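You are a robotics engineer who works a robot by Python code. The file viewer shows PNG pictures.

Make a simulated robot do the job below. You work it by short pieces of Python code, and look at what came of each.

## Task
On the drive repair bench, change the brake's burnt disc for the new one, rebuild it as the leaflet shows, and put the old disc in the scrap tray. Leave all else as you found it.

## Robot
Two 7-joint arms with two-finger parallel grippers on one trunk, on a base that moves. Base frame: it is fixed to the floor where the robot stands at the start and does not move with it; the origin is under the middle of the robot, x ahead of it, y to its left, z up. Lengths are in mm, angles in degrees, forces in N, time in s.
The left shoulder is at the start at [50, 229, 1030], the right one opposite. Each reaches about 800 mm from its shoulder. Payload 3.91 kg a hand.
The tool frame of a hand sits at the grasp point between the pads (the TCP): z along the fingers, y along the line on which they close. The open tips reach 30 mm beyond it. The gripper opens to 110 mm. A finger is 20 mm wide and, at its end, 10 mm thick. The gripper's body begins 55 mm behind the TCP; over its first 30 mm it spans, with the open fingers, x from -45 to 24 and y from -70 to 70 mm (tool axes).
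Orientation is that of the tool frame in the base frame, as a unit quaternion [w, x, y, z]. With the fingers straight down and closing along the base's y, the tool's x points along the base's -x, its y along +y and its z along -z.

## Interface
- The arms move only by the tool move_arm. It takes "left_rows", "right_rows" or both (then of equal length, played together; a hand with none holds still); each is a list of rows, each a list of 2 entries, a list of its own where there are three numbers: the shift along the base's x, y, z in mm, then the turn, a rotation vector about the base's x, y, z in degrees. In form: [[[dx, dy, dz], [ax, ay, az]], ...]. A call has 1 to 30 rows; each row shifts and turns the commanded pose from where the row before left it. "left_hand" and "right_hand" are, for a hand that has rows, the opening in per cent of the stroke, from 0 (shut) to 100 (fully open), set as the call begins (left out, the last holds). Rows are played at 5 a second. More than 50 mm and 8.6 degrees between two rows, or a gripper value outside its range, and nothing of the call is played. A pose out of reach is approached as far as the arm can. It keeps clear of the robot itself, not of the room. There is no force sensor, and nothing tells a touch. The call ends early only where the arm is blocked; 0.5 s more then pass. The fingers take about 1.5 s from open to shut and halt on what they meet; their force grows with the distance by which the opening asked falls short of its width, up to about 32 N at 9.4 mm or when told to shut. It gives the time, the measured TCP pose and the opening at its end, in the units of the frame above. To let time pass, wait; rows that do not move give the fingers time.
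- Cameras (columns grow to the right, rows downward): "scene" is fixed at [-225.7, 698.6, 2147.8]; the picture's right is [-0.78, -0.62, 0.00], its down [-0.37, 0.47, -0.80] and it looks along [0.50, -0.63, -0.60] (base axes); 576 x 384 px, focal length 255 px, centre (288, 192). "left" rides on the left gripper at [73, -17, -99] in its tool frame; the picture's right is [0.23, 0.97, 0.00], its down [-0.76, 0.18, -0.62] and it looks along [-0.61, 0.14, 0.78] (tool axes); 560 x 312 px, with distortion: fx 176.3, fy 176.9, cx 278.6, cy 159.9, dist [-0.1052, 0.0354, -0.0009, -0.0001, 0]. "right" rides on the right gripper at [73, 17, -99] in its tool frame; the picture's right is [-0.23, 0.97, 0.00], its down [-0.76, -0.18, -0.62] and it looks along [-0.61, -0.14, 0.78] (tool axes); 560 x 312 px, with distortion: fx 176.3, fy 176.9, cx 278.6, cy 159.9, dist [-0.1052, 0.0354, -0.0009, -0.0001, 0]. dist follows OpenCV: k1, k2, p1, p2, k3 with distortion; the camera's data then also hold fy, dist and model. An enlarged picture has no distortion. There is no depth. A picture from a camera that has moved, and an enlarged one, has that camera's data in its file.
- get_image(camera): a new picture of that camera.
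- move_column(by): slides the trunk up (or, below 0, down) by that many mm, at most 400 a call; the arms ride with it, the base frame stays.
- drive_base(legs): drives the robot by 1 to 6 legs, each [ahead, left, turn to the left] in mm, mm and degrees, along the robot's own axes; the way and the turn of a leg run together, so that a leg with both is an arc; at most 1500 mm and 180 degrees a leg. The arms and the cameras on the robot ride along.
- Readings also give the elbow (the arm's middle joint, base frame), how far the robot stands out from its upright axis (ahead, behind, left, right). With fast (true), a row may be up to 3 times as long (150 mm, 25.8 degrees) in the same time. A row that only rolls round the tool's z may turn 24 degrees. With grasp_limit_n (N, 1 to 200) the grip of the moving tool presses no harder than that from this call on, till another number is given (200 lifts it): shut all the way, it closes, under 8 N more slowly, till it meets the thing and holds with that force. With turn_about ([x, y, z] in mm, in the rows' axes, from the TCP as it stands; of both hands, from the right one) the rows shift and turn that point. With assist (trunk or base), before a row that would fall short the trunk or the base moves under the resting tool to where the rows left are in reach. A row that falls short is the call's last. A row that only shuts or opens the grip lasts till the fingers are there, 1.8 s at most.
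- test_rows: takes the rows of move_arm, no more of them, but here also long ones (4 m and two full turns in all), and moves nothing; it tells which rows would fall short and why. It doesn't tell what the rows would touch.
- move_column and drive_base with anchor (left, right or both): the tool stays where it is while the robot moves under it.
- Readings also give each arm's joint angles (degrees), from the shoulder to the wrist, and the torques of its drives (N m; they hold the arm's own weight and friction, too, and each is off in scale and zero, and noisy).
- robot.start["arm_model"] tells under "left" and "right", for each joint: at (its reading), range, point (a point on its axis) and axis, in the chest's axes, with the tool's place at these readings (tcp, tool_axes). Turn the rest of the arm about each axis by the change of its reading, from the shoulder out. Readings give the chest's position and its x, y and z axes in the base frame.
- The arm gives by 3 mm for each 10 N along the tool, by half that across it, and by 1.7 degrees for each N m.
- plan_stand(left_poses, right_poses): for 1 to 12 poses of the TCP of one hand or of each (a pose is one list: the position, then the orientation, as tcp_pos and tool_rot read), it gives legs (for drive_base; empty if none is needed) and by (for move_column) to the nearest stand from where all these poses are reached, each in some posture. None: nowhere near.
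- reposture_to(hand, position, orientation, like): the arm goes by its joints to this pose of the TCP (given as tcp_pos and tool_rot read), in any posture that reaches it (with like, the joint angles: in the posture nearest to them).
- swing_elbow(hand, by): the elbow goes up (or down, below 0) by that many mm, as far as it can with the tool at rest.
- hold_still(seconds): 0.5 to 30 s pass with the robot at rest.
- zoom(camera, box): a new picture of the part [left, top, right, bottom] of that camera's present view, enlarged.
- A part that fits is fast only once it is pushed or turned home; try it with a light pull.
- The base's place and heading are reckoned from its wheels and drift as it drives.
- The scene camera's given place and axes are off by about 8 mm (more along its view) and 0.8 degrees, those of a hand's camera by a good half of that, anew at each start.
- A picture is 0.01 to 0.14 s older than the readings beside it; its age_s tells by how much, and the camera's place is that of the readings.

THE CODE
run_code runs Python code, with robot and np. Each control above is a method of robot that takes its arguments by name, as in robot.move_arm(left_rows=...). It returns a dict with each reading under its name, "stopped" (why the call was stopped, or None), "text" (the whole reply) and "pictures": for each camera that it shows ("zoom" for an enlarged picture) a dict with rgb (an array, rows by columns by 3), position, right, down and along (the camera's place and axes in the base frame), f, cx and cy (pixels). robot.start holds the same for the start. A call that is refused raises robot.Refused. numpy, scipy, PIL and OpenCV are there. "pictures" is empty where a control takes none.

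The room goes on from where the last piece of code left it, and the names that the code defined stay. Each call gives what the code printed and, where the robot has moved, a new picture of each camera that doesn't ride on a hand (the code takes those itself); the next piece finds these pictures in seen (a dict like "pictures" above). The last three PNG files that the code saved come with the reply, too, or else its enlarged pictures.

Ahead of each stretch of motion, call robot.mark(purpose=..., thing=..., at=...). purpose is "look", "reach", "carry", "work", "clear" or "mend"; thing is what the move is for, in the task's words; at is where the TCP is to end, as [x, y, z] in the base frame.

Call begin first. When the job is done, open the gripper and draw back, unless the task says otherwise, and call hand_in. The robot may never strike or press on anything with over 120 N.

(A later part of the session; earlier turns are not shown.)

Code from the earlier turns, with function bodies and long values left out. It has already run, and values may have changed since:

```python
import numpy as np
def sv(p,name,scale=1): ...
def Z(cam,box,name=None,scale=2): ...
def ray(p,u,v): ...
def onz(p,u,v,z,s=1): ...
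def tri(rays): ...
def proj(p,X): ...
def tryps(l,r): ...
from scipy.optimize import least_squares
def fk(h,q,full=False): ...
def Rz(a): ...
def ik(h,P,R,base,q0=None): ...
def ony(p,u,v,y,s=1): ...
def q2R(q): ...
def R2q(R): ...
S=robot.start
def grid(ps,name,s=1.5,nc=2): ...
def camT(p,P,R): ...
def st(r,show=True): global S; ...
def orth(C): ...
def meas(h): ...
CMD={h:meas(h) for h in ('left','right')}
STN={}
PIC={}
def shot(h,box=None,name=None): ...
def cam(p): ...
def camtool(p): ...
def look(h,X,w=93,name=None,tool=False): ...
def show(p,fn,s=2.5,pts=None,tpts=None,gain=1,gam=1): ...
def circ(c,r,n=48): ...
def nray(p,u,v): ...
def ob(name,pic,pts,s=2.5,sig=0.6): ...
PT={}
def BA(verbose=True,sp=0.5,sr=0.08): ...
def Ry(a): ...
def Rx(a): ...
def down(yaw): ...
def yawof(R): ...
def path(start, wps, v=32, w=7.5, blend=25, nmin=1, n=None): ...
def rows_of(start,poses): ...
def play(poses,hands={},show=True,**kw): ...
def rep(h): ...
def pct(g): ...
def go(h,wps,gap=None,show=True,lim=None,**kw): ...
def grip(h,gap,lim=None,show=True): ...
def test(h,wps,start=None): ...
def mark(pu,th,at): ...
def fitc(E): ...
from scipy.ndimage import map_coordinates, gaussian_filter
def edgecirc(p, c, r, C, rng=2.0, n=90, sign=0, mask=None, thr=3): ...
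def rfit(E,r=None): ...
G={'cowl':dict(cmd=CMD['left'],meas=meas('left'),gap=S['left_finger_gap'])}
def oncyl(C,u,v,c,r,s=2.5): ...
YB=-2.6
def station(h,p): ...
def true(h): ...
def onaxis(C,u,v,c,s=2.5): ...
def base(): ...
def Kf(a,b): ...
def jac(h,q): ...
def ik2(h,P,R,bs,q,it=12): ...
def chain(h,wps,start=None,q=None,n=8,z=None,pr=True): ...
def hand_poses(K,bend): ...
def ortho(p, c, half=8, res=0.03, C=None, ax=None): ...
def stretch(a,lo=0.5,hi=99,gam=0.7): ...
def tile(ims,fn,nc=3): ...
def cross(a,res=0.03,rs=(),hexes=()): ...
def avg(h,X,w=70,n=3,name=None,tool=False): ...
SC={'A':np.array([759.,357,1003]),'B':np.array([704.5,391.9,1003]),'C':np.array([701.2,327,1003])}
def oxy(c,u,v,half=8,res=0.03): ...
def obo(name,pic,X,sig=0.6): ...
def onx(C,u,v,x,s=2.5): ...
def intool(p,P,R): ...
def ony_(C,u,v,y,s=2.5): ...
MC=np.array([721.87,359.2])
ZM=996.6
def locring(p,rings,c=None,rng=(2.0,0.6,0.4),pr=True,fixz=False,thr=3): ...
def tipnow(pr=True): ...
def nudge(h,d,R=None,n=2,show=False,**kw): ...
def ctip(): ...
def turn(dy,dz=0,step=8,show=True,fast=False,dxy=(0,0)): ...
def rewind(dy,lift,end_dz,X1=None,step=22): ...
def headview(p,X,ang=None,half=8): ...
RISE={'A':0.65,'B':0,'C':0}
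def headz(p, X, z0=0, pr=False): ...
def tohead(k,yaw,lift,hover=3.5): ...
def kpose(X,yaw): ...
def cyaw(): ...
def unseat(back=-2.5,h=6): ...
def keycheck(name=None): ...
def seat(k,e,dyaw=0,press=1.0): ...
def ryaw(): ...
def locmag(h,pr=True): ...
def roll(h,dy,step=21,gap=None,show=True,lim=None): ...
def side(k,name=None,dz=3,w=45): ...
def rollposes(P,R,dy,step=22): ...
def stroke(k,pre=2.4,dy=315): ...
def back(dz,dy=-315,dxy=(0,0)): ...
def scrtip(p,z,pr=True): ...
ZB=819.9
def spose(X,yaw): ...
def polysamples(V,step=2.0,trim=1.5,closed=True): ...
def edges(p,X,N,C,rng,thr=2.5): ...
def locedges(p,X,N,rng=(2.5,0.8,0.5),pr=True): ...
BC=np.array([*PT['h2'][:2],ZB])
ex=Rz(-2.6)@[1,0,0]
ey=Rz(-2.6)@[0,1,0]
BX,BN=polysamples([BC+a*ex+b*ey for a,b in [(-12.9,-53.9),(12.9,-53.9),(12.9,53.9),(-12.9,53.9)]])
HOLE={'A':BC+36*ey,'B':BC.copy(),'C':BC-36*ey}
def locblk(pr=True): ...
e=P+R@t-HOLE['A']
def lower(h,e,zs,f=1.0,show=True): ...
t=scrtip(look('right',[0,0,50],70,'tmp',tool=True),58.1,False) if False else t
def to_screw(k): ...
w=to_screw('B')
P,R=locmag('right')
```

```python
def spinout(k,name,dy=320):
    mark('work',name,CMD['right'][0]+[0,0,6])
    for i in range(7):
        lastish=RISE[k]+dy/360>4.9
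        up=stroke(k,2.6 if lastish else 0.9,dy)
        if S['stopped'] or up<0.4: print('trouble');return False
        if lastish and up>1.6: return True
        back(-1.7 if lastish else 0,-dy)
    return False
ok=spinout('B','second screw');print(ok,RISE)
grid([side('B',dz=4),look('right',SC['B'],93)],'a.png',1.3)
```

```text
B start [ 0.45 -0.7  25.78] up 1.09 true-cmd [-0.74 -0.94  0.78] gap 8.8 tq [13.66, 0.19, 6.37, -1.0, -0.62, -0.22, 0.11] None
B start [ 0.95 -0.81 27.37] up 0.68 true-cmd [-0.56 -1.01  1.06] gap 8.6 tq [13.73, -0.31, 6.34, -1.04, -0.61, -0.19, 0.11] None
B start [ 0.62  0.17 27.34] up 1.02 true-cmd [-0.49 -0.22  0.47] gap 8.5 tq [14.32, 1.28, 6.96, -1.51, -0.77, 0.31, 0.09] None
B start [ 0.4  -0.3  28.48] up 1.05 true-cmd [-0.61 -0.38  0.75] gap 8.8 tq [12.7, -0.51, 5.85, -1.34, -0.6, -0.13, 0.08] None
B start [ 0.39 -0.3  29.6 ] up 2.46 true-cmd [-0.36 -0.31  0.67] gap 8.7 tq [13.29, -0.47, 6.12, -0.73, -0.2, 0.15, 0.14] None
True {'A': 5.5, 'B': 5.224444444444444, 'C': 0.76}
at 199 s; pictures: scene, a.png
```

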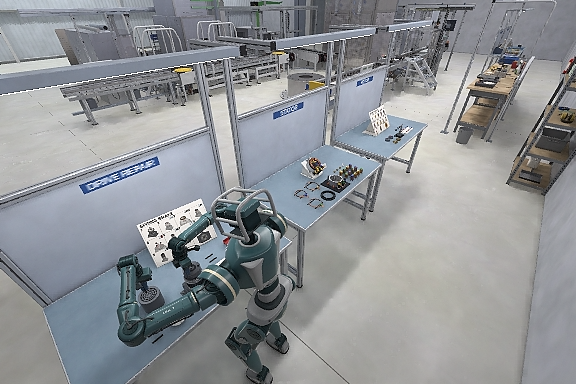

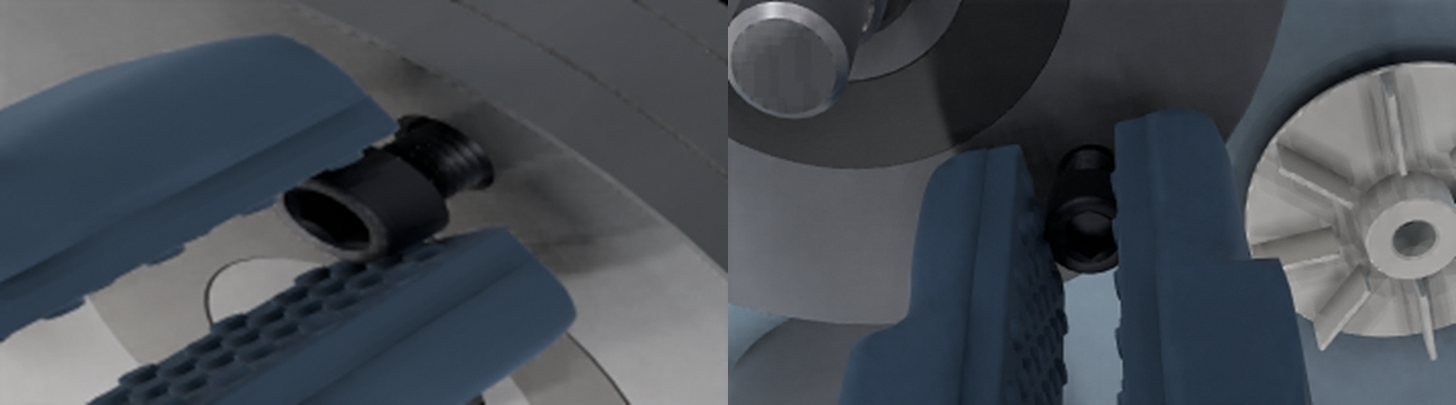

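```python
def to_block(k,name):
    P0,R0_=CMD['right'];H=HOLE[k];mark('carry',name,H+[0,0,41])
    go('right',[(P0+[0,0,28],None,8),(P0+[0,0,64],None,20),(np.array([(P0[0]+H[0])/2+10,285,1095.]),down(50)),(np.array([H[0],H[1]+12,1000.]),down(20)),spose(H+[-.6,.3,30],0),spose(H+[-.6,.3,5],0)+(12,)],v=32,blend=10)
    P,R=locblk();t=scrtip(look('right',[0,0,50],70,'tmp',tool=True),58.1);e=P+R@t-H;print(e);return e,t
e,t=to_block('B','second screw')
if np.linalg.norm(e[:2])<2.5 and np.linalg.norm(t[:2])<1.5:
    lower('right',e,[3,0.5,-2,-6,-11,-15,-16.8],0.7)
    P,R=locblk();print(P+R@t-HOLE['B'])
show(PIC['blk'],'a.png',2)
```

```text
t204.1 right P[758.8 170.2 883.6] err[ 0.77 -1.22  0.6 ] rerr[-0.11  0.34 -0.11] yaw-0.1 gap8.7 q[75.7, 30.2, -96.8, 111.1, -106.4, 81.7, -86.8] tq[12.47, -1.02, 6.08, 1.0, -0.02, 0.0, 0.08] cz1194.2
loc right true-cmd [ 0.48 -1.48  0.31] true-read [ 0.12 -0.46 -0.24] n 106 med 0.102
screw tip [ 0.05  0.07 58.1 ] 0.014041060542280936 26
[-0.22 -1.18  5.31]
t205.9 right P[759.5 172.  861.9] err[ 1.31 -0.24  1.01] rerr[ 0.    0.34 -0.11] yaw-0.1 gap8.7 q[73.7, 29.4, -98.2, 109.2, -108.7, 79.8, -87.3] tq[11.69, -0.11, 5.78, 1.3, -0.17, -0.05, 0.12] cz1194.2
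loc right true-cmd [ 0.46 -0.94  1.52] true-read [-0.64 -0.63  0.33] n 97 med 0.075
[ -0.09   0.3  -15.59]
at 206 s; pictures: scene, a.png
```

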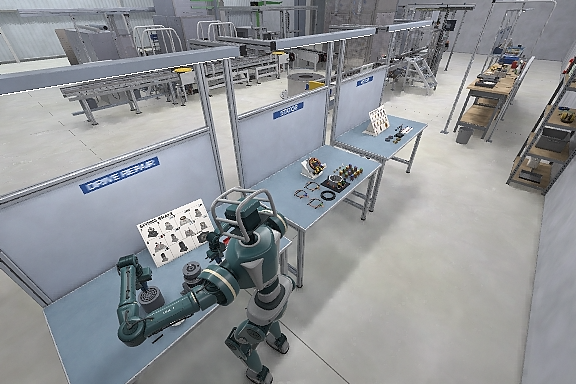

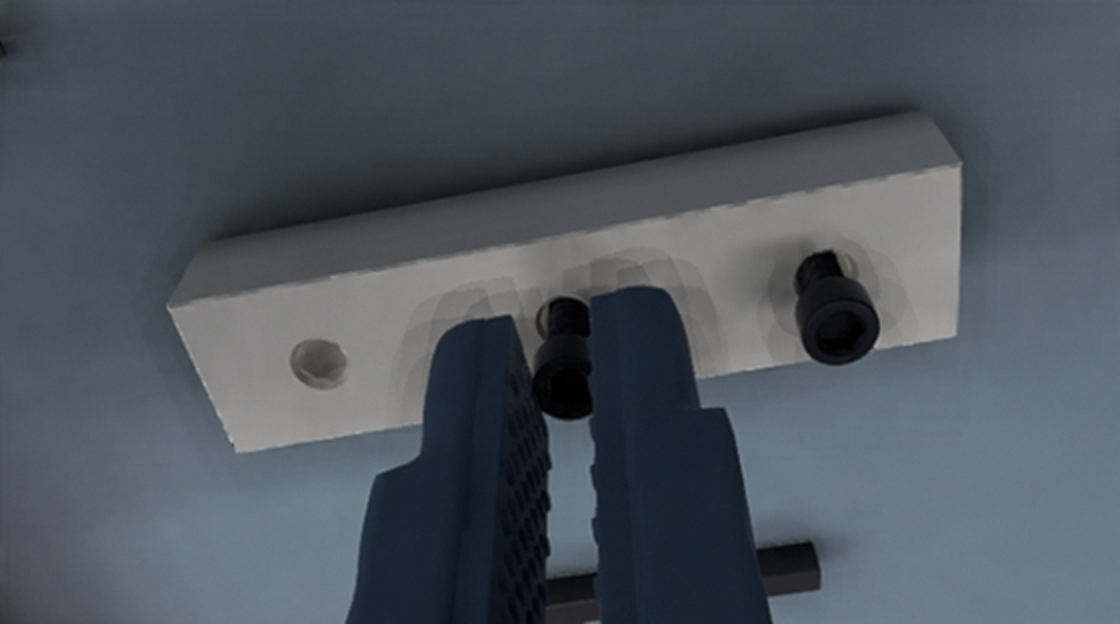

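```python
w=to_screw('C');test('right',w)
go('right',w,w=8.2,v=36)
P,R=locmag('right');print(P-SC['C'])
nudge('right',(np.array([*SC['C'][:2],1027.9])-P)*[.6,.6,1],n=3)
P,R=locmag('right');print(P-SC['C'])
grid([side('C',dz=4),look('right',SC['C'],93)],'a.png',1.3)
```

```text
every row is in reach
t213.9 right P[ 701.1  326.2 1043. ] err[-0.84 -1.82  1.  ] rerr[-0.2   0.11  0.08] yaw125.1 gap17.4 q[95.8, 0.3, -88.5, 96.6, -83.9, 91.1, 161.4] tq[12.42, 0.26, 6.32, -0.59, -0.15, -0.05, 0.13] cz1195.3
loc right true-cmd [-0.98 -0.12  1.64] true-read [-0.07  1.41  0.43] n 145 med 0.023
[-0.98 -0.12 41.19]
loc right true-cmd [-0.63 -0.2   0.86] true-read [-0.83  1.38 -0.16] n 147 med 0.022
[-0.04 -0.13 24.66]
at 215 s; pictures: scene, a.png
```

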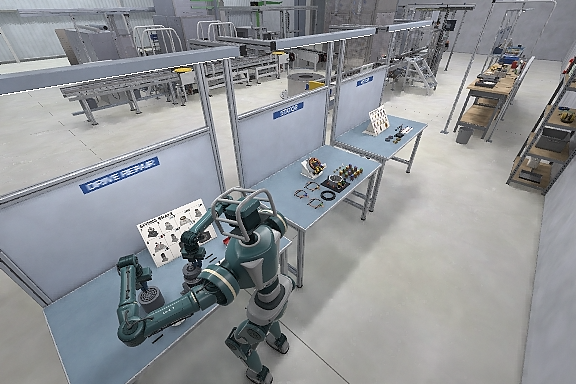

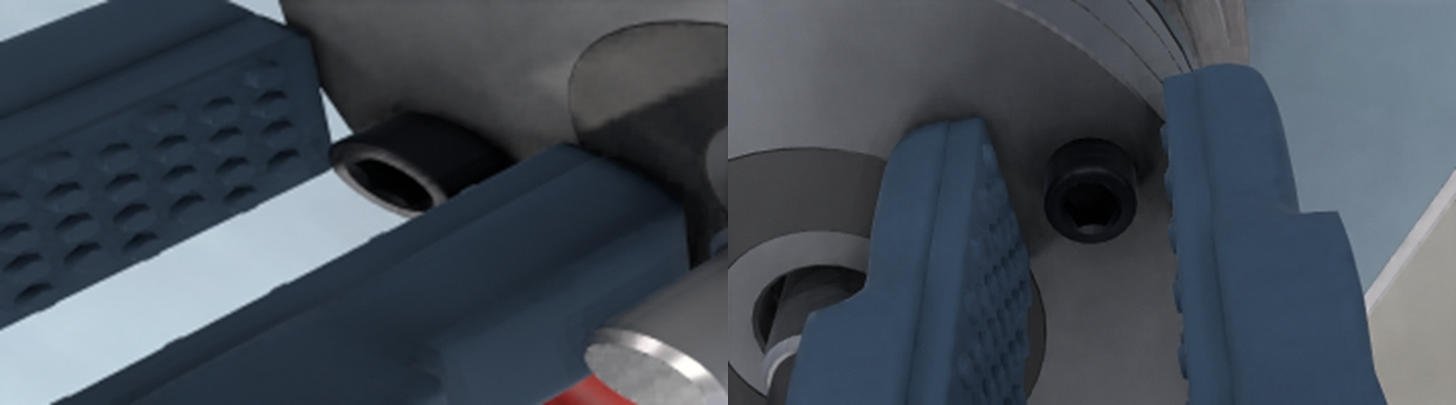

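```python
ok=spinout('C','third screw');print(ok,RISE)
grid([side('C',dz=4),look('right',SC['C'],93)],'a.png',1.3)
```

```text
C start [-0.15 -0.32 24.9 ] up 0.46 true-cmd [-0.3  -0.7   0.65] gap 8.9 tq [13.2, -0.49, 6.84, -1.42, -0.65, -0.17, 0.03] None
C start [ 1.08  0.19 26.51] up 1.23 true-cmd [-0.48 -0.86  2.14] gap 8.8 tq [12.17, -0.44, 5.45, -0.11, -0.18, 0.12, 0.06] None
C start [ 0.59  0.08 26.44] up 1.45 true-cmd [-0.42 -0.49  1.38] gap 8.5 tq [12.66, -0.24, 6.4, -0.5, -0.22, 0.16, 0.1] None
C start [ 0.01 -0.18 27.34] up 1.07 true-cmd [-0.01 -0.74  1.  ] gap 8.6 tq [12.62, 0.91, 6.24, -0.56, -0.44, 0.55, 0.07] None
C start [ 0.02 -0.46 28.99] up 2.98 true-cmd [ 0.47 -0.46  1.96] gap 8.9 tq [13.49, -0.11, 6.65, -0.53, -0.42, -0.22, 0.12] None
True {'A': 5.5, 'B': 5.224444444444444, 'C': 5.204444444444444}
at 254 s; pictures: scene, a.png
```

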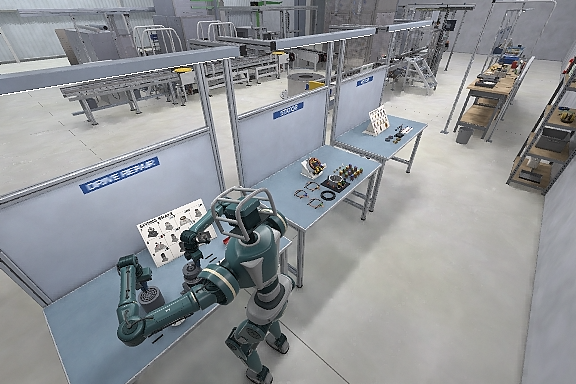

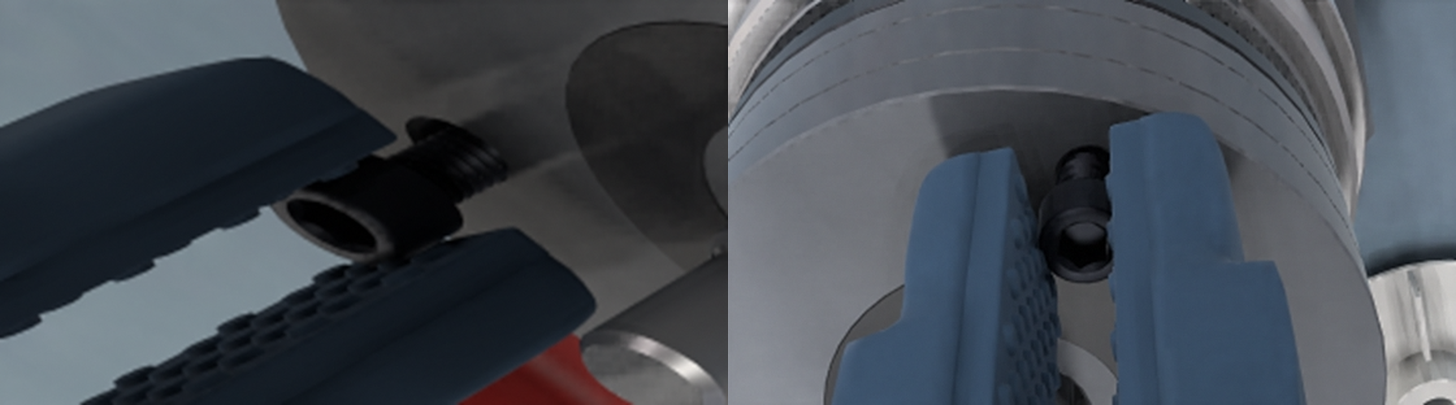

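```python
def to_block(k,name,up=64):
    P0,R0_=CMD['right'];H=HOLE[k];mark('carry',name,H+[0,0,41])
    go('right',[(P0+[0,0,28],None,8),(P0+[0,0,up],None,20),(np.array([(P0[0]+H[0])/2,245,1070.]),down(50)),(np.array([H[0],H[1]+12,990.]),down(20)),spose(H+[-.6,.8,30],0),spose(H+[-.6,.8,5],0)+(12,)],v=32,blend=10)
    P,R=locblk();t=scrtip(look('right',[0,0,50],70,'tmp',tool=True),58.1);e=P+R@t-H;print(e);return e,t
e,t=to_block('C','third screw',46)
if np.linalg.norm(e[:2])<2.5 and np.linalg.norm(t[:2])<1.5:
    lower('right',e,[3,0.5,-2,-6,-11,-15,-17],0.7)
    P,R=locblk();print(P+R@t-HOLE['C'])
show(PIC['blk'],'a.png',2)
p=look('left',[*MC,975],130,'Lmag');locmag('left');show(p,'b.png',gam=.6)
```

```text
t258.1 right P[757.9 135.4 884.1] err[ 1.5  -0.56  1.1 ] rerr[-0.23  0.23 -0.23] yaw-0.2 gap8.7 q[73.7, 36.6, -96.6, 115.0, -108.9, 81.3, -89.0] tq[11.7, -0.53, 6.06, 1.54, -0.18, 0.13, 0.16] cz1202.5
loc right true-cmd [ 0.7  -1.15  0.87] true-read [ 0.04 -0.81 -0.19] n 110 med 0.099
screw tip [-0.02  0.12 58.1 ] 0.012047497590014888 26
[ 0.22 -0.42  5.87]
t259.8 right P[757.3 135.3 861. ] err[ 1.06 -0.95  0.87] rerr[-0.23  0.23 -0.11] yaw-0.1 gap8.7 q[71.4, 35.8, -98.1, 113.0, -111.5, 79.2, -89.3] tq[11.57, -0.67, 5.69, 1.52, -0.09, -0.08, 0.09] cz1202.4
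loc right true-cmd [ 0.   -0.08  1.69] true-read [-0.01  0.2   0.35] n 83 med 0.067
[ -0.69   0.95 -16.18]
loc left true-cmd [ 0.76 -0.19 -1.34] true-read [-0.04  0.04  0.35] n 197 med 0.04
at 260 s; pictures: scene, a.png, b.png
```

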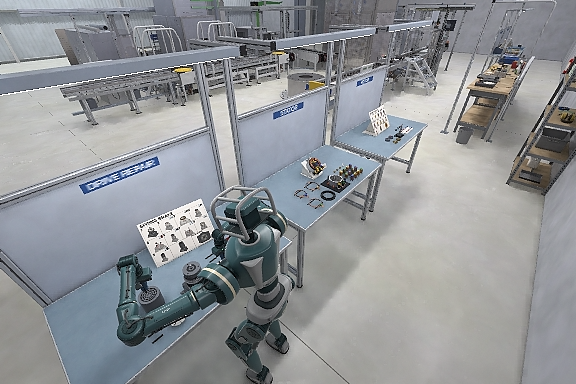

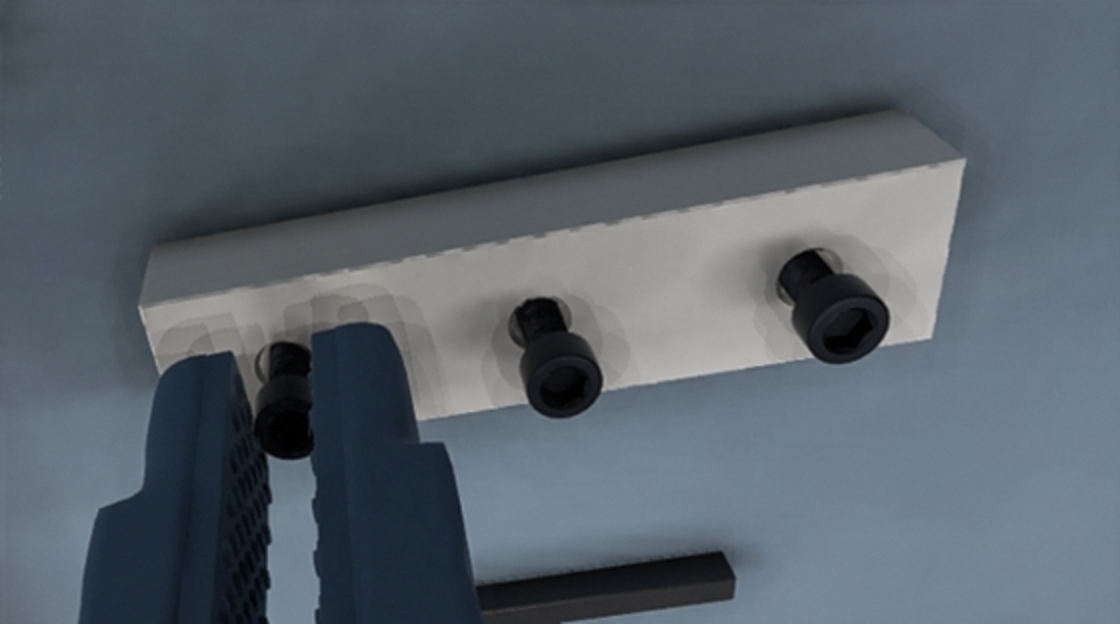

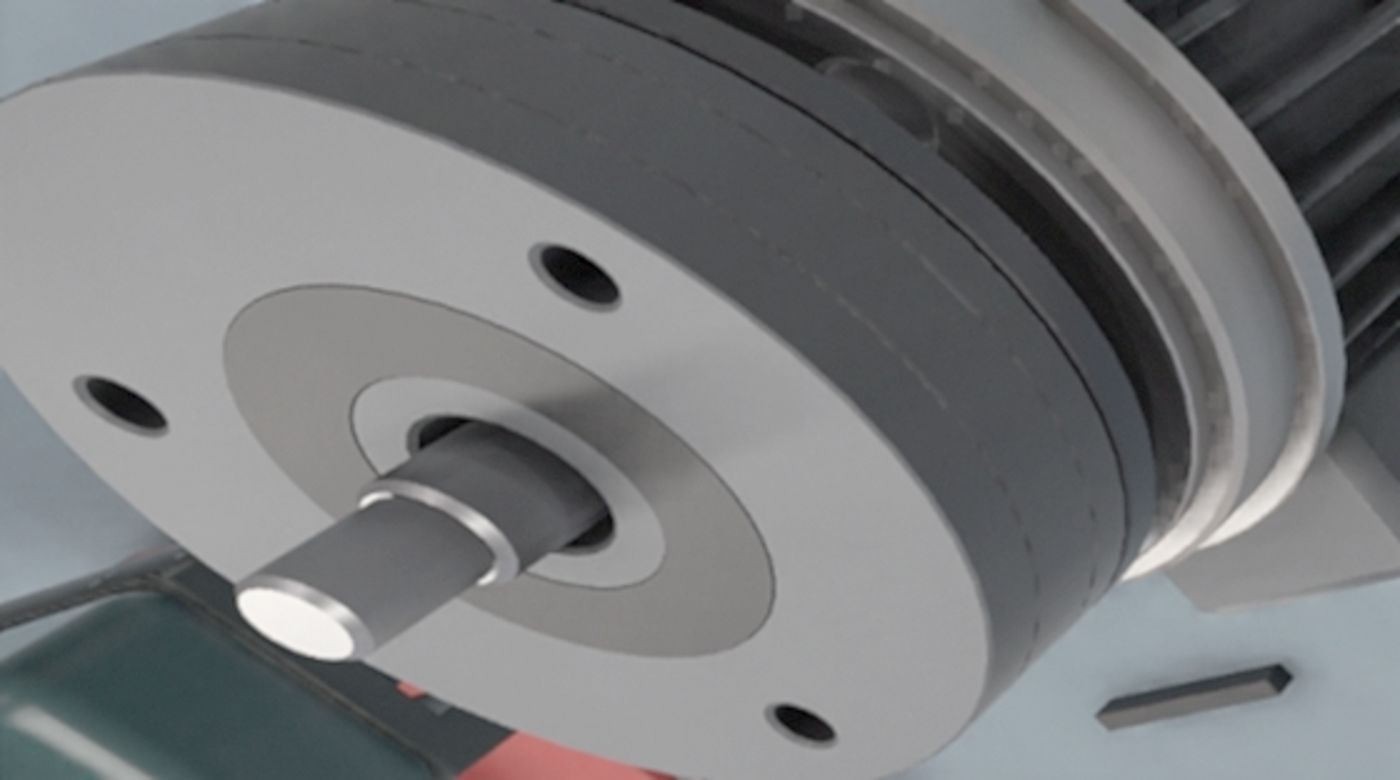

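```python
C=cam(PIC['Lmag'])
for n,u,v in [('top',800,356),('l1',905,355),('l2',955,290),('magbot',990,262),('magbot',800,108),('armbot',1030,250),('armbot',850,108),('plate',1075,232),('plate',1125,268),('x',1165,260),('x',1240,205),('x',1270,185)]:
    print(n,oncyl(C,u,v,MC,47.0))
print(rfit(edgecirc(PIC['L5'],[*MC,ZM-0.4],46.8,cam(PIC['L5']),0.8,thr=2)))
```

```text
top [718.44 406.07 996.44]
l1 [723.71 406.16 987.21]
l2 [721.36 406.2  976.11]
magbot [721.04 406.19 969.63]
magbot [700.29 400.96 969.28]
armbot [722.32 406.2  963.96]
armbot [702.32 401.94 965.1 ]
plate [723.45 406.17 956.73]
plate [729.82 405.52 953.88]
x [731.89 405.12 947.37]
x [732.17 405.06 929.96]
x [732.49 404.98 922.62]
(array([721.93, 359.24]), np.float64(47.06643981154528), np.float64(0.06956877053109878), 77)
at 260 s; pictures: none, as the robot has not moved
```

```python
R1C=np.array([848.2,172.4,808.]);R2C=np.array([634.5,197.6,808.])
print(PT['r1b+'],PT['r1b-'],PT['r1a-'])
P0,R0_=CMD['right']
for y in (-2.6,-122.6,-182.6):
    test('right',[(np.array([*MC,1060]),down(y/2)),(np.array([*MC,1005]),down(y)),(np.array([*MC,1075]),down(y)),(np.array([650,230,1060]),down(y)),(R2C+[0,0,150],down(y)),(R2C+[0,0,28],down(y)),(R1C+[0,0,200],down(y)),(R1C+[0,0,35],down(y))])
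mark('clear','third screw',P0+[0,0,25])
play({'right':[(P0,R0_),(P0,R0_),(P0+[0,0,8],R0_),(P0+[0,0,22],R0_)]},{'right':pct(18)},show=False)
locblk();show(PIC['blk'],'b.png',2);PIC['blk3']=PIC['blk']
mark('reach','magnet body',[*MC,1005])
go('right',[(np.array([745,190,1010.]),down(YB)),(np.array([728,290,1070.]),down(YB)),(np.array([*MC,1066.]),down(YB)),(np.array([*MC,1040.]),down(YB),16)],gap=110,v=36)
P,R=locmag('right');print(P-[*MC,ZM]);show(look('right',[*MC,ZM],230,'Rmag0'),'a.png')
```

```text
[871.35 199.82 807.09] [869.43 144.86 806.58] [825.46 146.79 806.31]
every row is in reach
every row is in reach
every row is in reach
loc right true-cmd [-0.99 -0.63  0.51] true-read [-0.08 -0.35 -0.17] n 102 med 0.073
t264.0 right P[ 723.5  358.8 1042.7] err[ 1.63 -0.4   2.7 ] rerr[-0.11  0.   -0.04] yaw-2.6 gap110.2 q[90.1, -4.9, -84.7, 86.4, -90.2, 95.4, -75.9] tq[12.71, -0.89, 6.41, -0.05, -0.15, -0.06, 0.15] cz1202.4
loc right true-cmd [ 0.32 -0.29  2.82] true-read [-0.48  0.07  0.25] n 225 med 0.018
[ 0.32 -0.29 46.22]
at 264 s; pictures: scene, b.png, a.png
```

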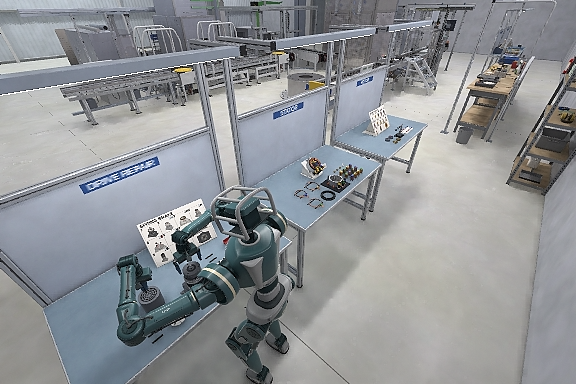

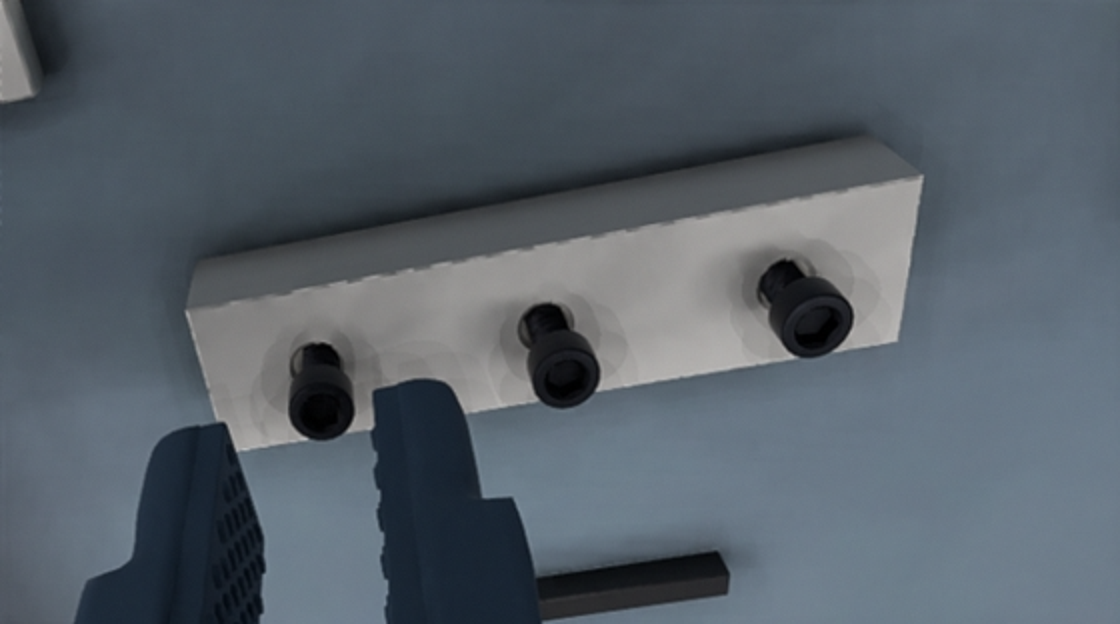

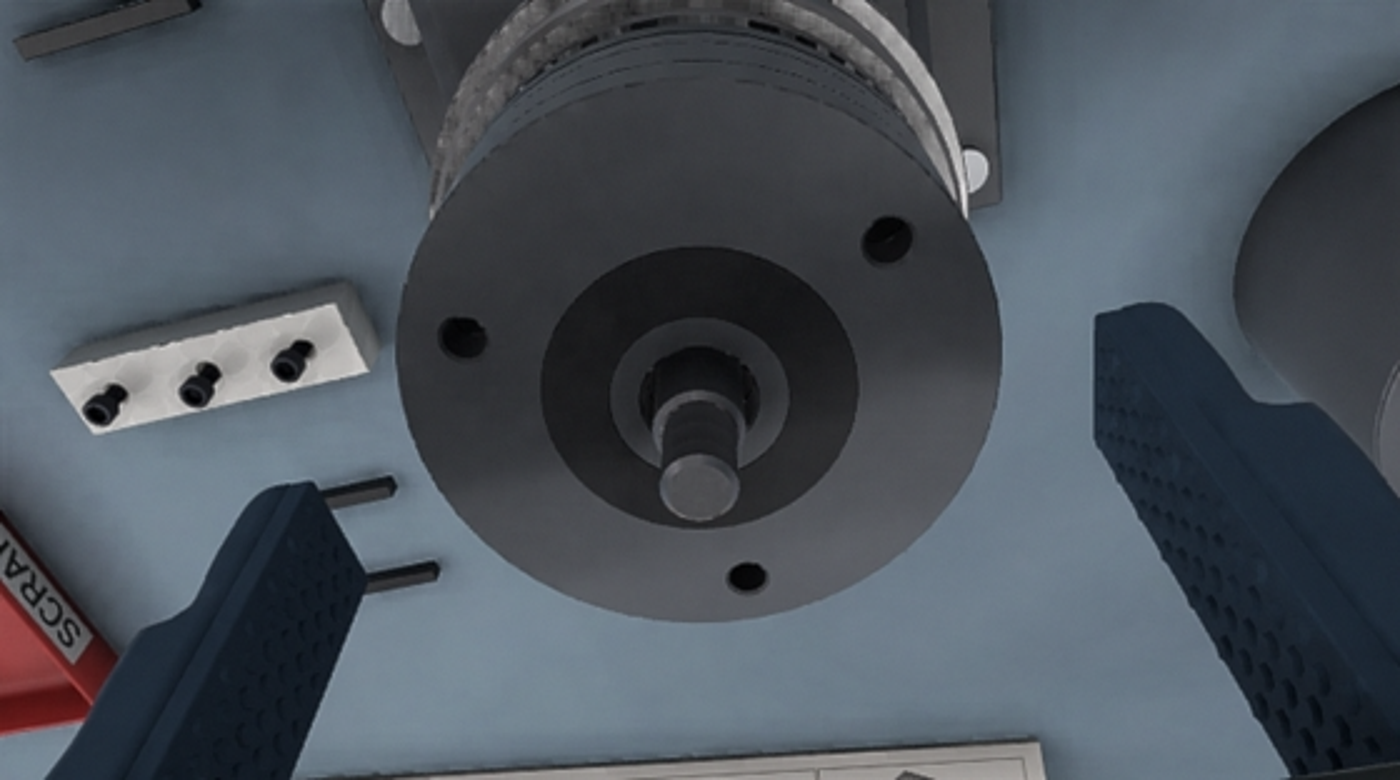

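```python
nudge('right',(np.array([*MC,1005.0])-P)*[.7,.7,1]+[0,0,1.0],n=4)
P,R=locmag('right');print(P-[*MC,ZM])
grip('right',0)
P,R=locmag('right');print(P-[*MC,ZM]);G['mag']=dict(cmd=CMD['right'],true=(P.copy(),R.copy()))
p0=look('right',[0,0,10],260,'mag_grip',tool=True)
shot('right',[190,15,380,121],'mag_grip_ref')
mark('work','magnet body',CMD['right'][0]+[0,0,20])
go('right',[(CMD['right'][0]+[0,0,20],None)],v=3.5)
p1=look('right',[0,0,10],260,'mag_up',tool=True);grid([p0,p1],'a.png',1.4)
show(look('left',[*MC,975],130,'Lmag2'),'b.png',gam=.6)
```

```text
loc right true-cmd [-0.23 -0.51  2.21] true-read [0.36 0.76 0.23] n 212 med 0.023
[-0.45 -0.31  8.79]
t266.1 right P[ 721.4  358.  1004.5] err[-0.25 -1.4   1.32] rerr[-0.11  0.   -0.04] yaw-2.6 gap93.9 q[86.8, -4.7, -88.1, 86.8, -93.3, 92.0, -75.8] tq[13.15, -1.31, 6.56, 0.34, -0.15, 0.03, 0.09] cz1202.4
loc right true-cmd [-0.59 -0.2   2.29] true-read [-0.    1.07  0.31] n 214 med 0.028
[-0.81 -0.    8.87]
t267.8 right P[ 723.   358.4 1024. ] err[ 1.35 -1.    0.82] rerr[-0.11  0.12  0.08] yaw-2.5 gap93.9 q[88.6, -4.7, -86.4, 86.8, -91.6, 93.7, -75.9] tq[17.29, -0.18, 10.12, 0.58, -0.07, 0.03, 0.11] cz1201.8
at 268 s; pictures: scene, a.png, b.png
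```

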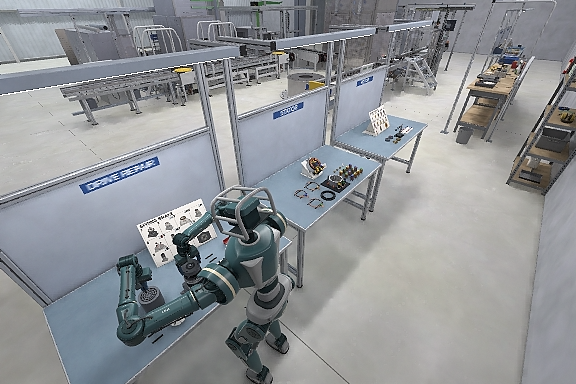

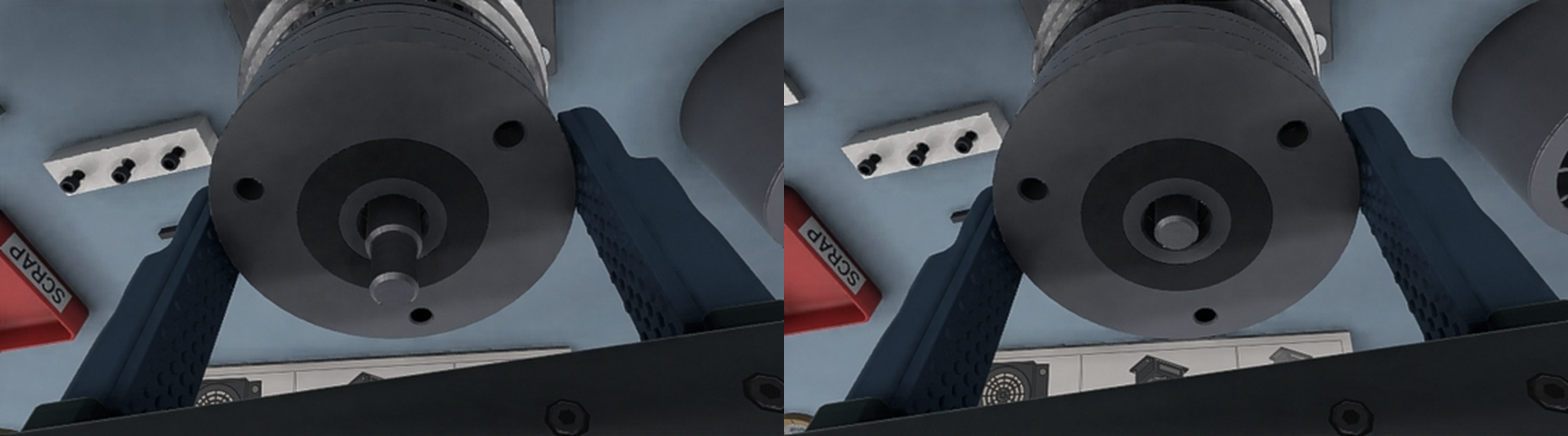

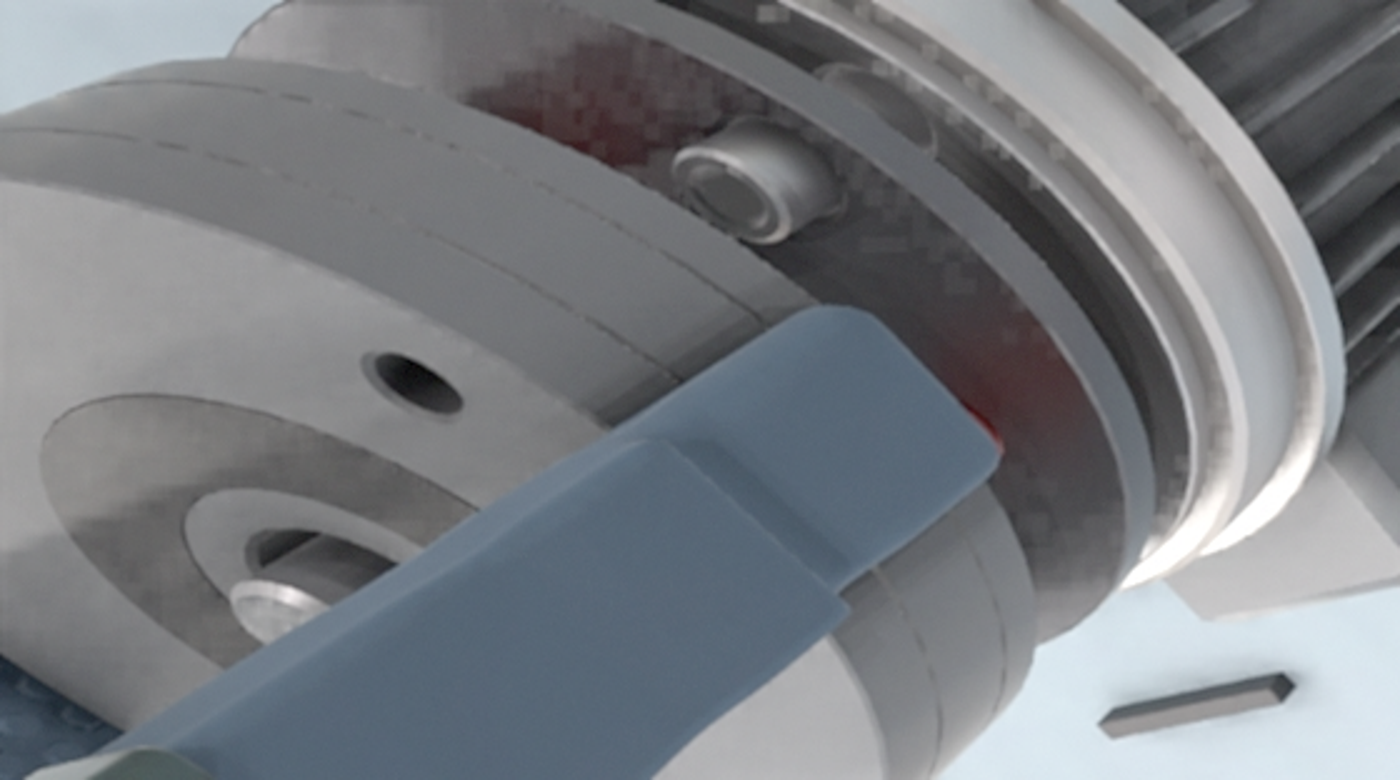

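```python
P0=CMD['right'][0];mr=R1C+[0,0,35.2]
mark('carry','magnet body',mr)
go('right',[(P0+[0,0,46],None,10),(P0+[25,-40,52],None),(np.array([815,215,1030.]),None),(mr+[0,0,100],None),(mr+[0,0,16],None),(mr,None,5)],v=28,blend=10)
G['mag_rest']=dict(cmd=CMD['right'])
p1=look('right',[0,0,10],260,'mag_down',tool=True);grid([PIC['mag_up'],p1],'a.png',1.4)
show(shot('right'),'c.png',2)
show(look('left',[*MC,975],130,'Larm'),'b.png',gam=.7)
```

```text
t272.6 right P[848.4 170.6 844.1] err[ 0.2 -1.8  0.9] rerr[ 0.    0.11 -0.04] yaw-2.6 gap93.9 q[70.9, 25.9, -94.4, 88.4, -107.2, 77.1, -102.1] tq[19.03, -0.71, 9.42, 1.96, -0.04, 0.11, 0.03] cz1201.9
at 273 s; pictures: scene, a.png, c.png, b.png
```

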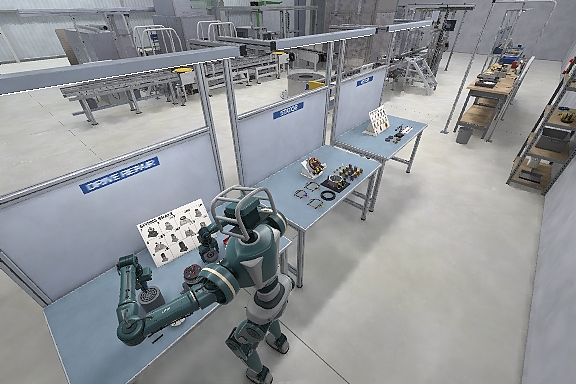

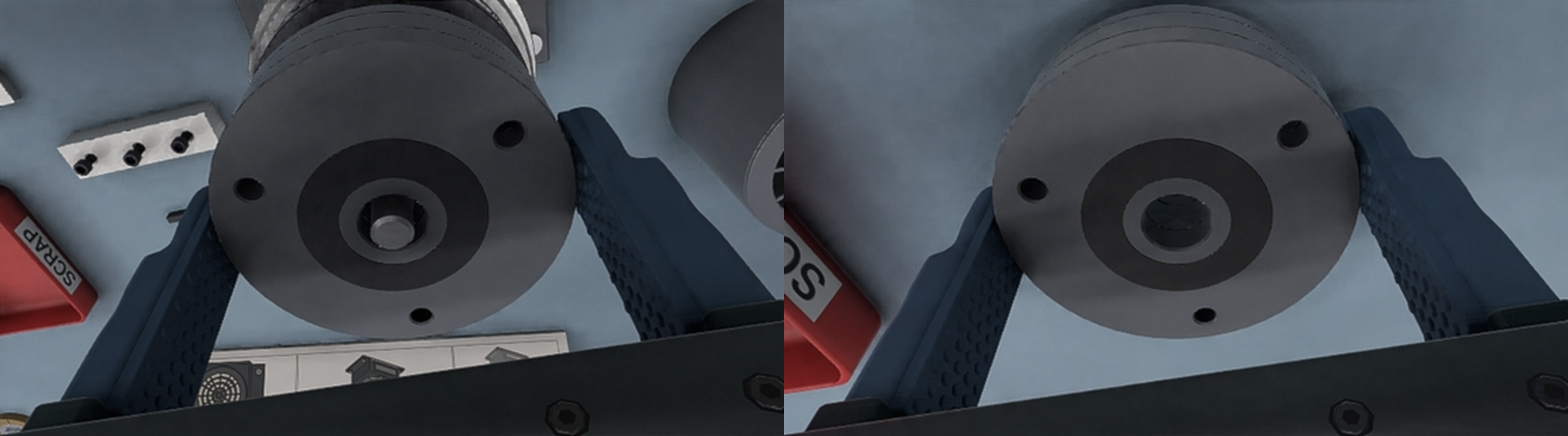

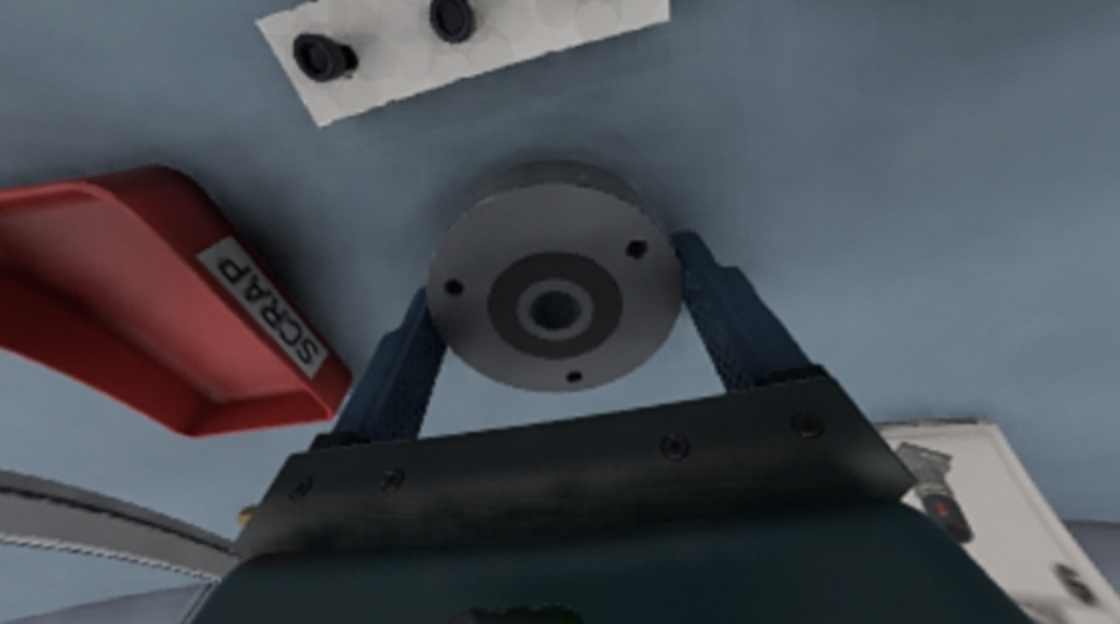

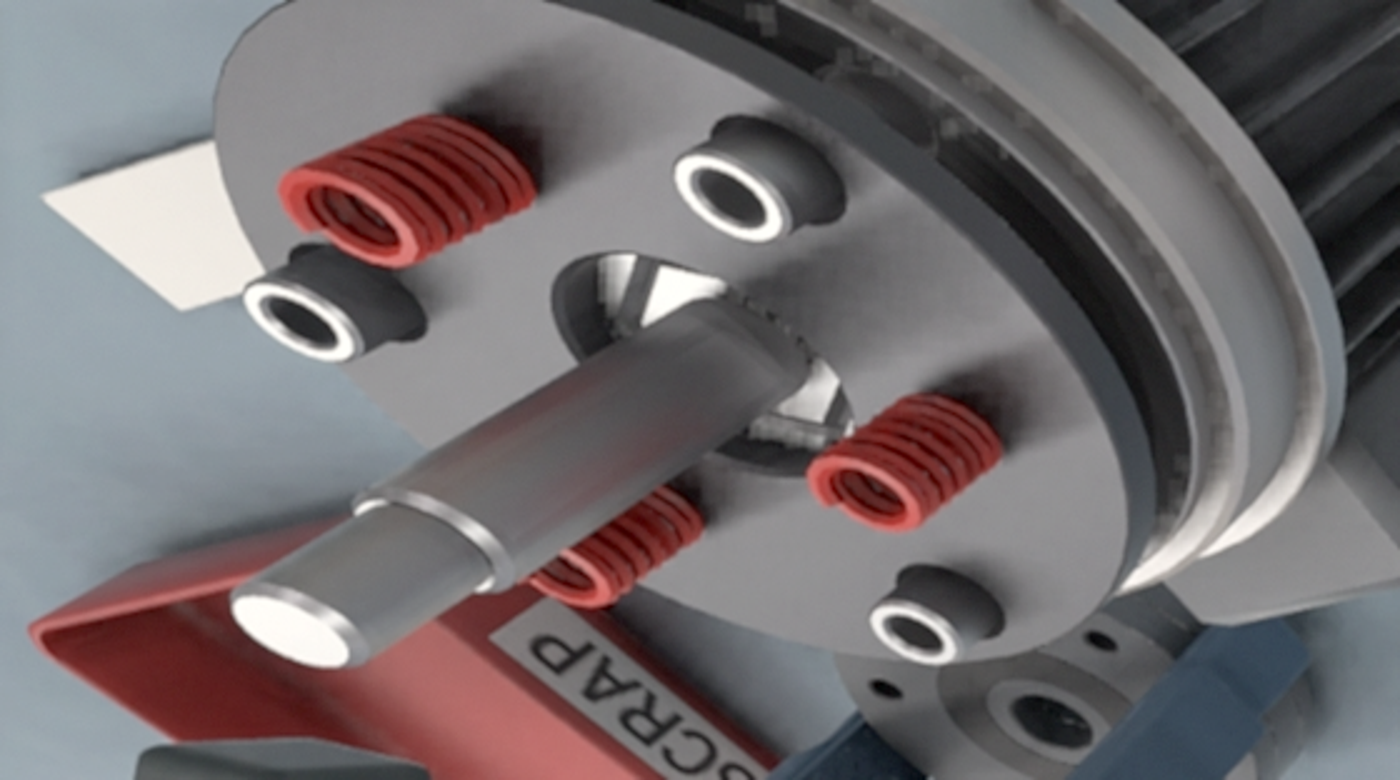

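```python
nudge('right',[0,0,-2.2],n=2,show=True)
G['mag_rest']=dict(cmd=CMD['right'])
```

```text
t273.2 right P[848.8 170.6 844. ] err[ 0.6 -1.8  3. ] rerr[ 0.   -0.   -0.15] yaw-2.7 gap93.9 q[70.8, 25.9, -94.4, 88.4, -107.3, 77.0, -102.1] tq[16.71, -1.9, 8.37, 2.35, -0.15, -0.28, 0.14] cz1201.9
at 273 s; pictures: scene
```

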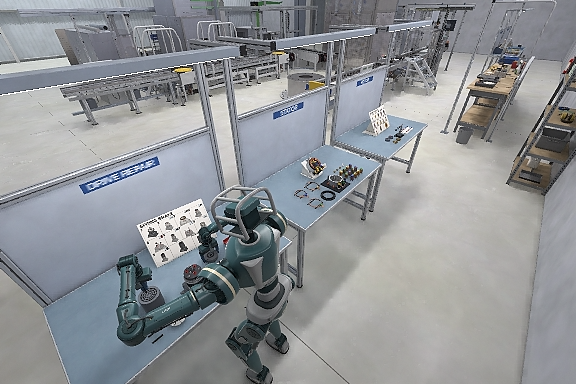

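```python
P0,R0_=CMD['right']
mark('clear','magnet body',P0+[0,0,60])
play({'right':[(P0+[0,0,1],R0_),(P0+[0,0,1.5],R0_),(P0+[0,0,8],R0_),(P0+[0,0,25],R0_)]},{'right':100},show=False)
look('right',R1C+[0,0,27],230,'mag_left')
C=cam(PIC['Larm']);print(PIC['Larm']['key'],PIC['Lmag']['key'])
for n,u,v in [('postB',733,198),('postC',300,320),('postA',912,631)]:
    k=n[-1];print(n,onaxis(C,u,v,SC[k]))
for u,v in [(350,218),(866,490)]:
    for z in (982,984,986):
        X=onz(C,u,v,z,2.5)-[*MC,0];print(z,np.linalg.norm(X[:2]),np.degrees(np.arctan2(X[1],X[0])))
s0=np.array([*(MC+30*np.array([np.cos(np.radians(177.4)),np.sin(np.radians(177.4))])),1060])
mark('reach','spring',[s0[0],s0[1],1003])
go('right',[(P0+[0,0,70],None),(np.array([790,240,1050.]),None),(np.array([715,335,1075.]),None),(s0,None)],v=36)
show(look('right',[*MC,972],190,'Rarm'),'a.png');show(PIC['mag_left'],'b.png',1.5)
```

```text
('left', 122) ('left', 94)
postB [705.51 392.21 976.42]
postC [702.43 328.05 976.25]
postA [758.93 357.55 976.29]
982 27.399619927860517 -173.0742031165417
984 27.319838777047668 -179.07036843878862
986 27.539106921915625 174.96394763880048
982 25.66634192167368 51.225011102023934
984 27.392628667114433 55.61883034051739
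986 29.260492917609817 59.472071507062054
t277.3 right P[ 691.2  360.2 1062.3] err[-0.7  -0.36  2.3 ] rerr[-0.23 -0.22 -0.15] yaw-2.7 gap110.0 q[91.6, -6.5, -82.7, 90.3, -88.4, 97.3, -70.1] tq[12.26, -0.37, 6.29, -0.15, -0.19, -0.08, 0.15] cz1202.3
at 277 s; pictures: scene, a.png, b.png
```

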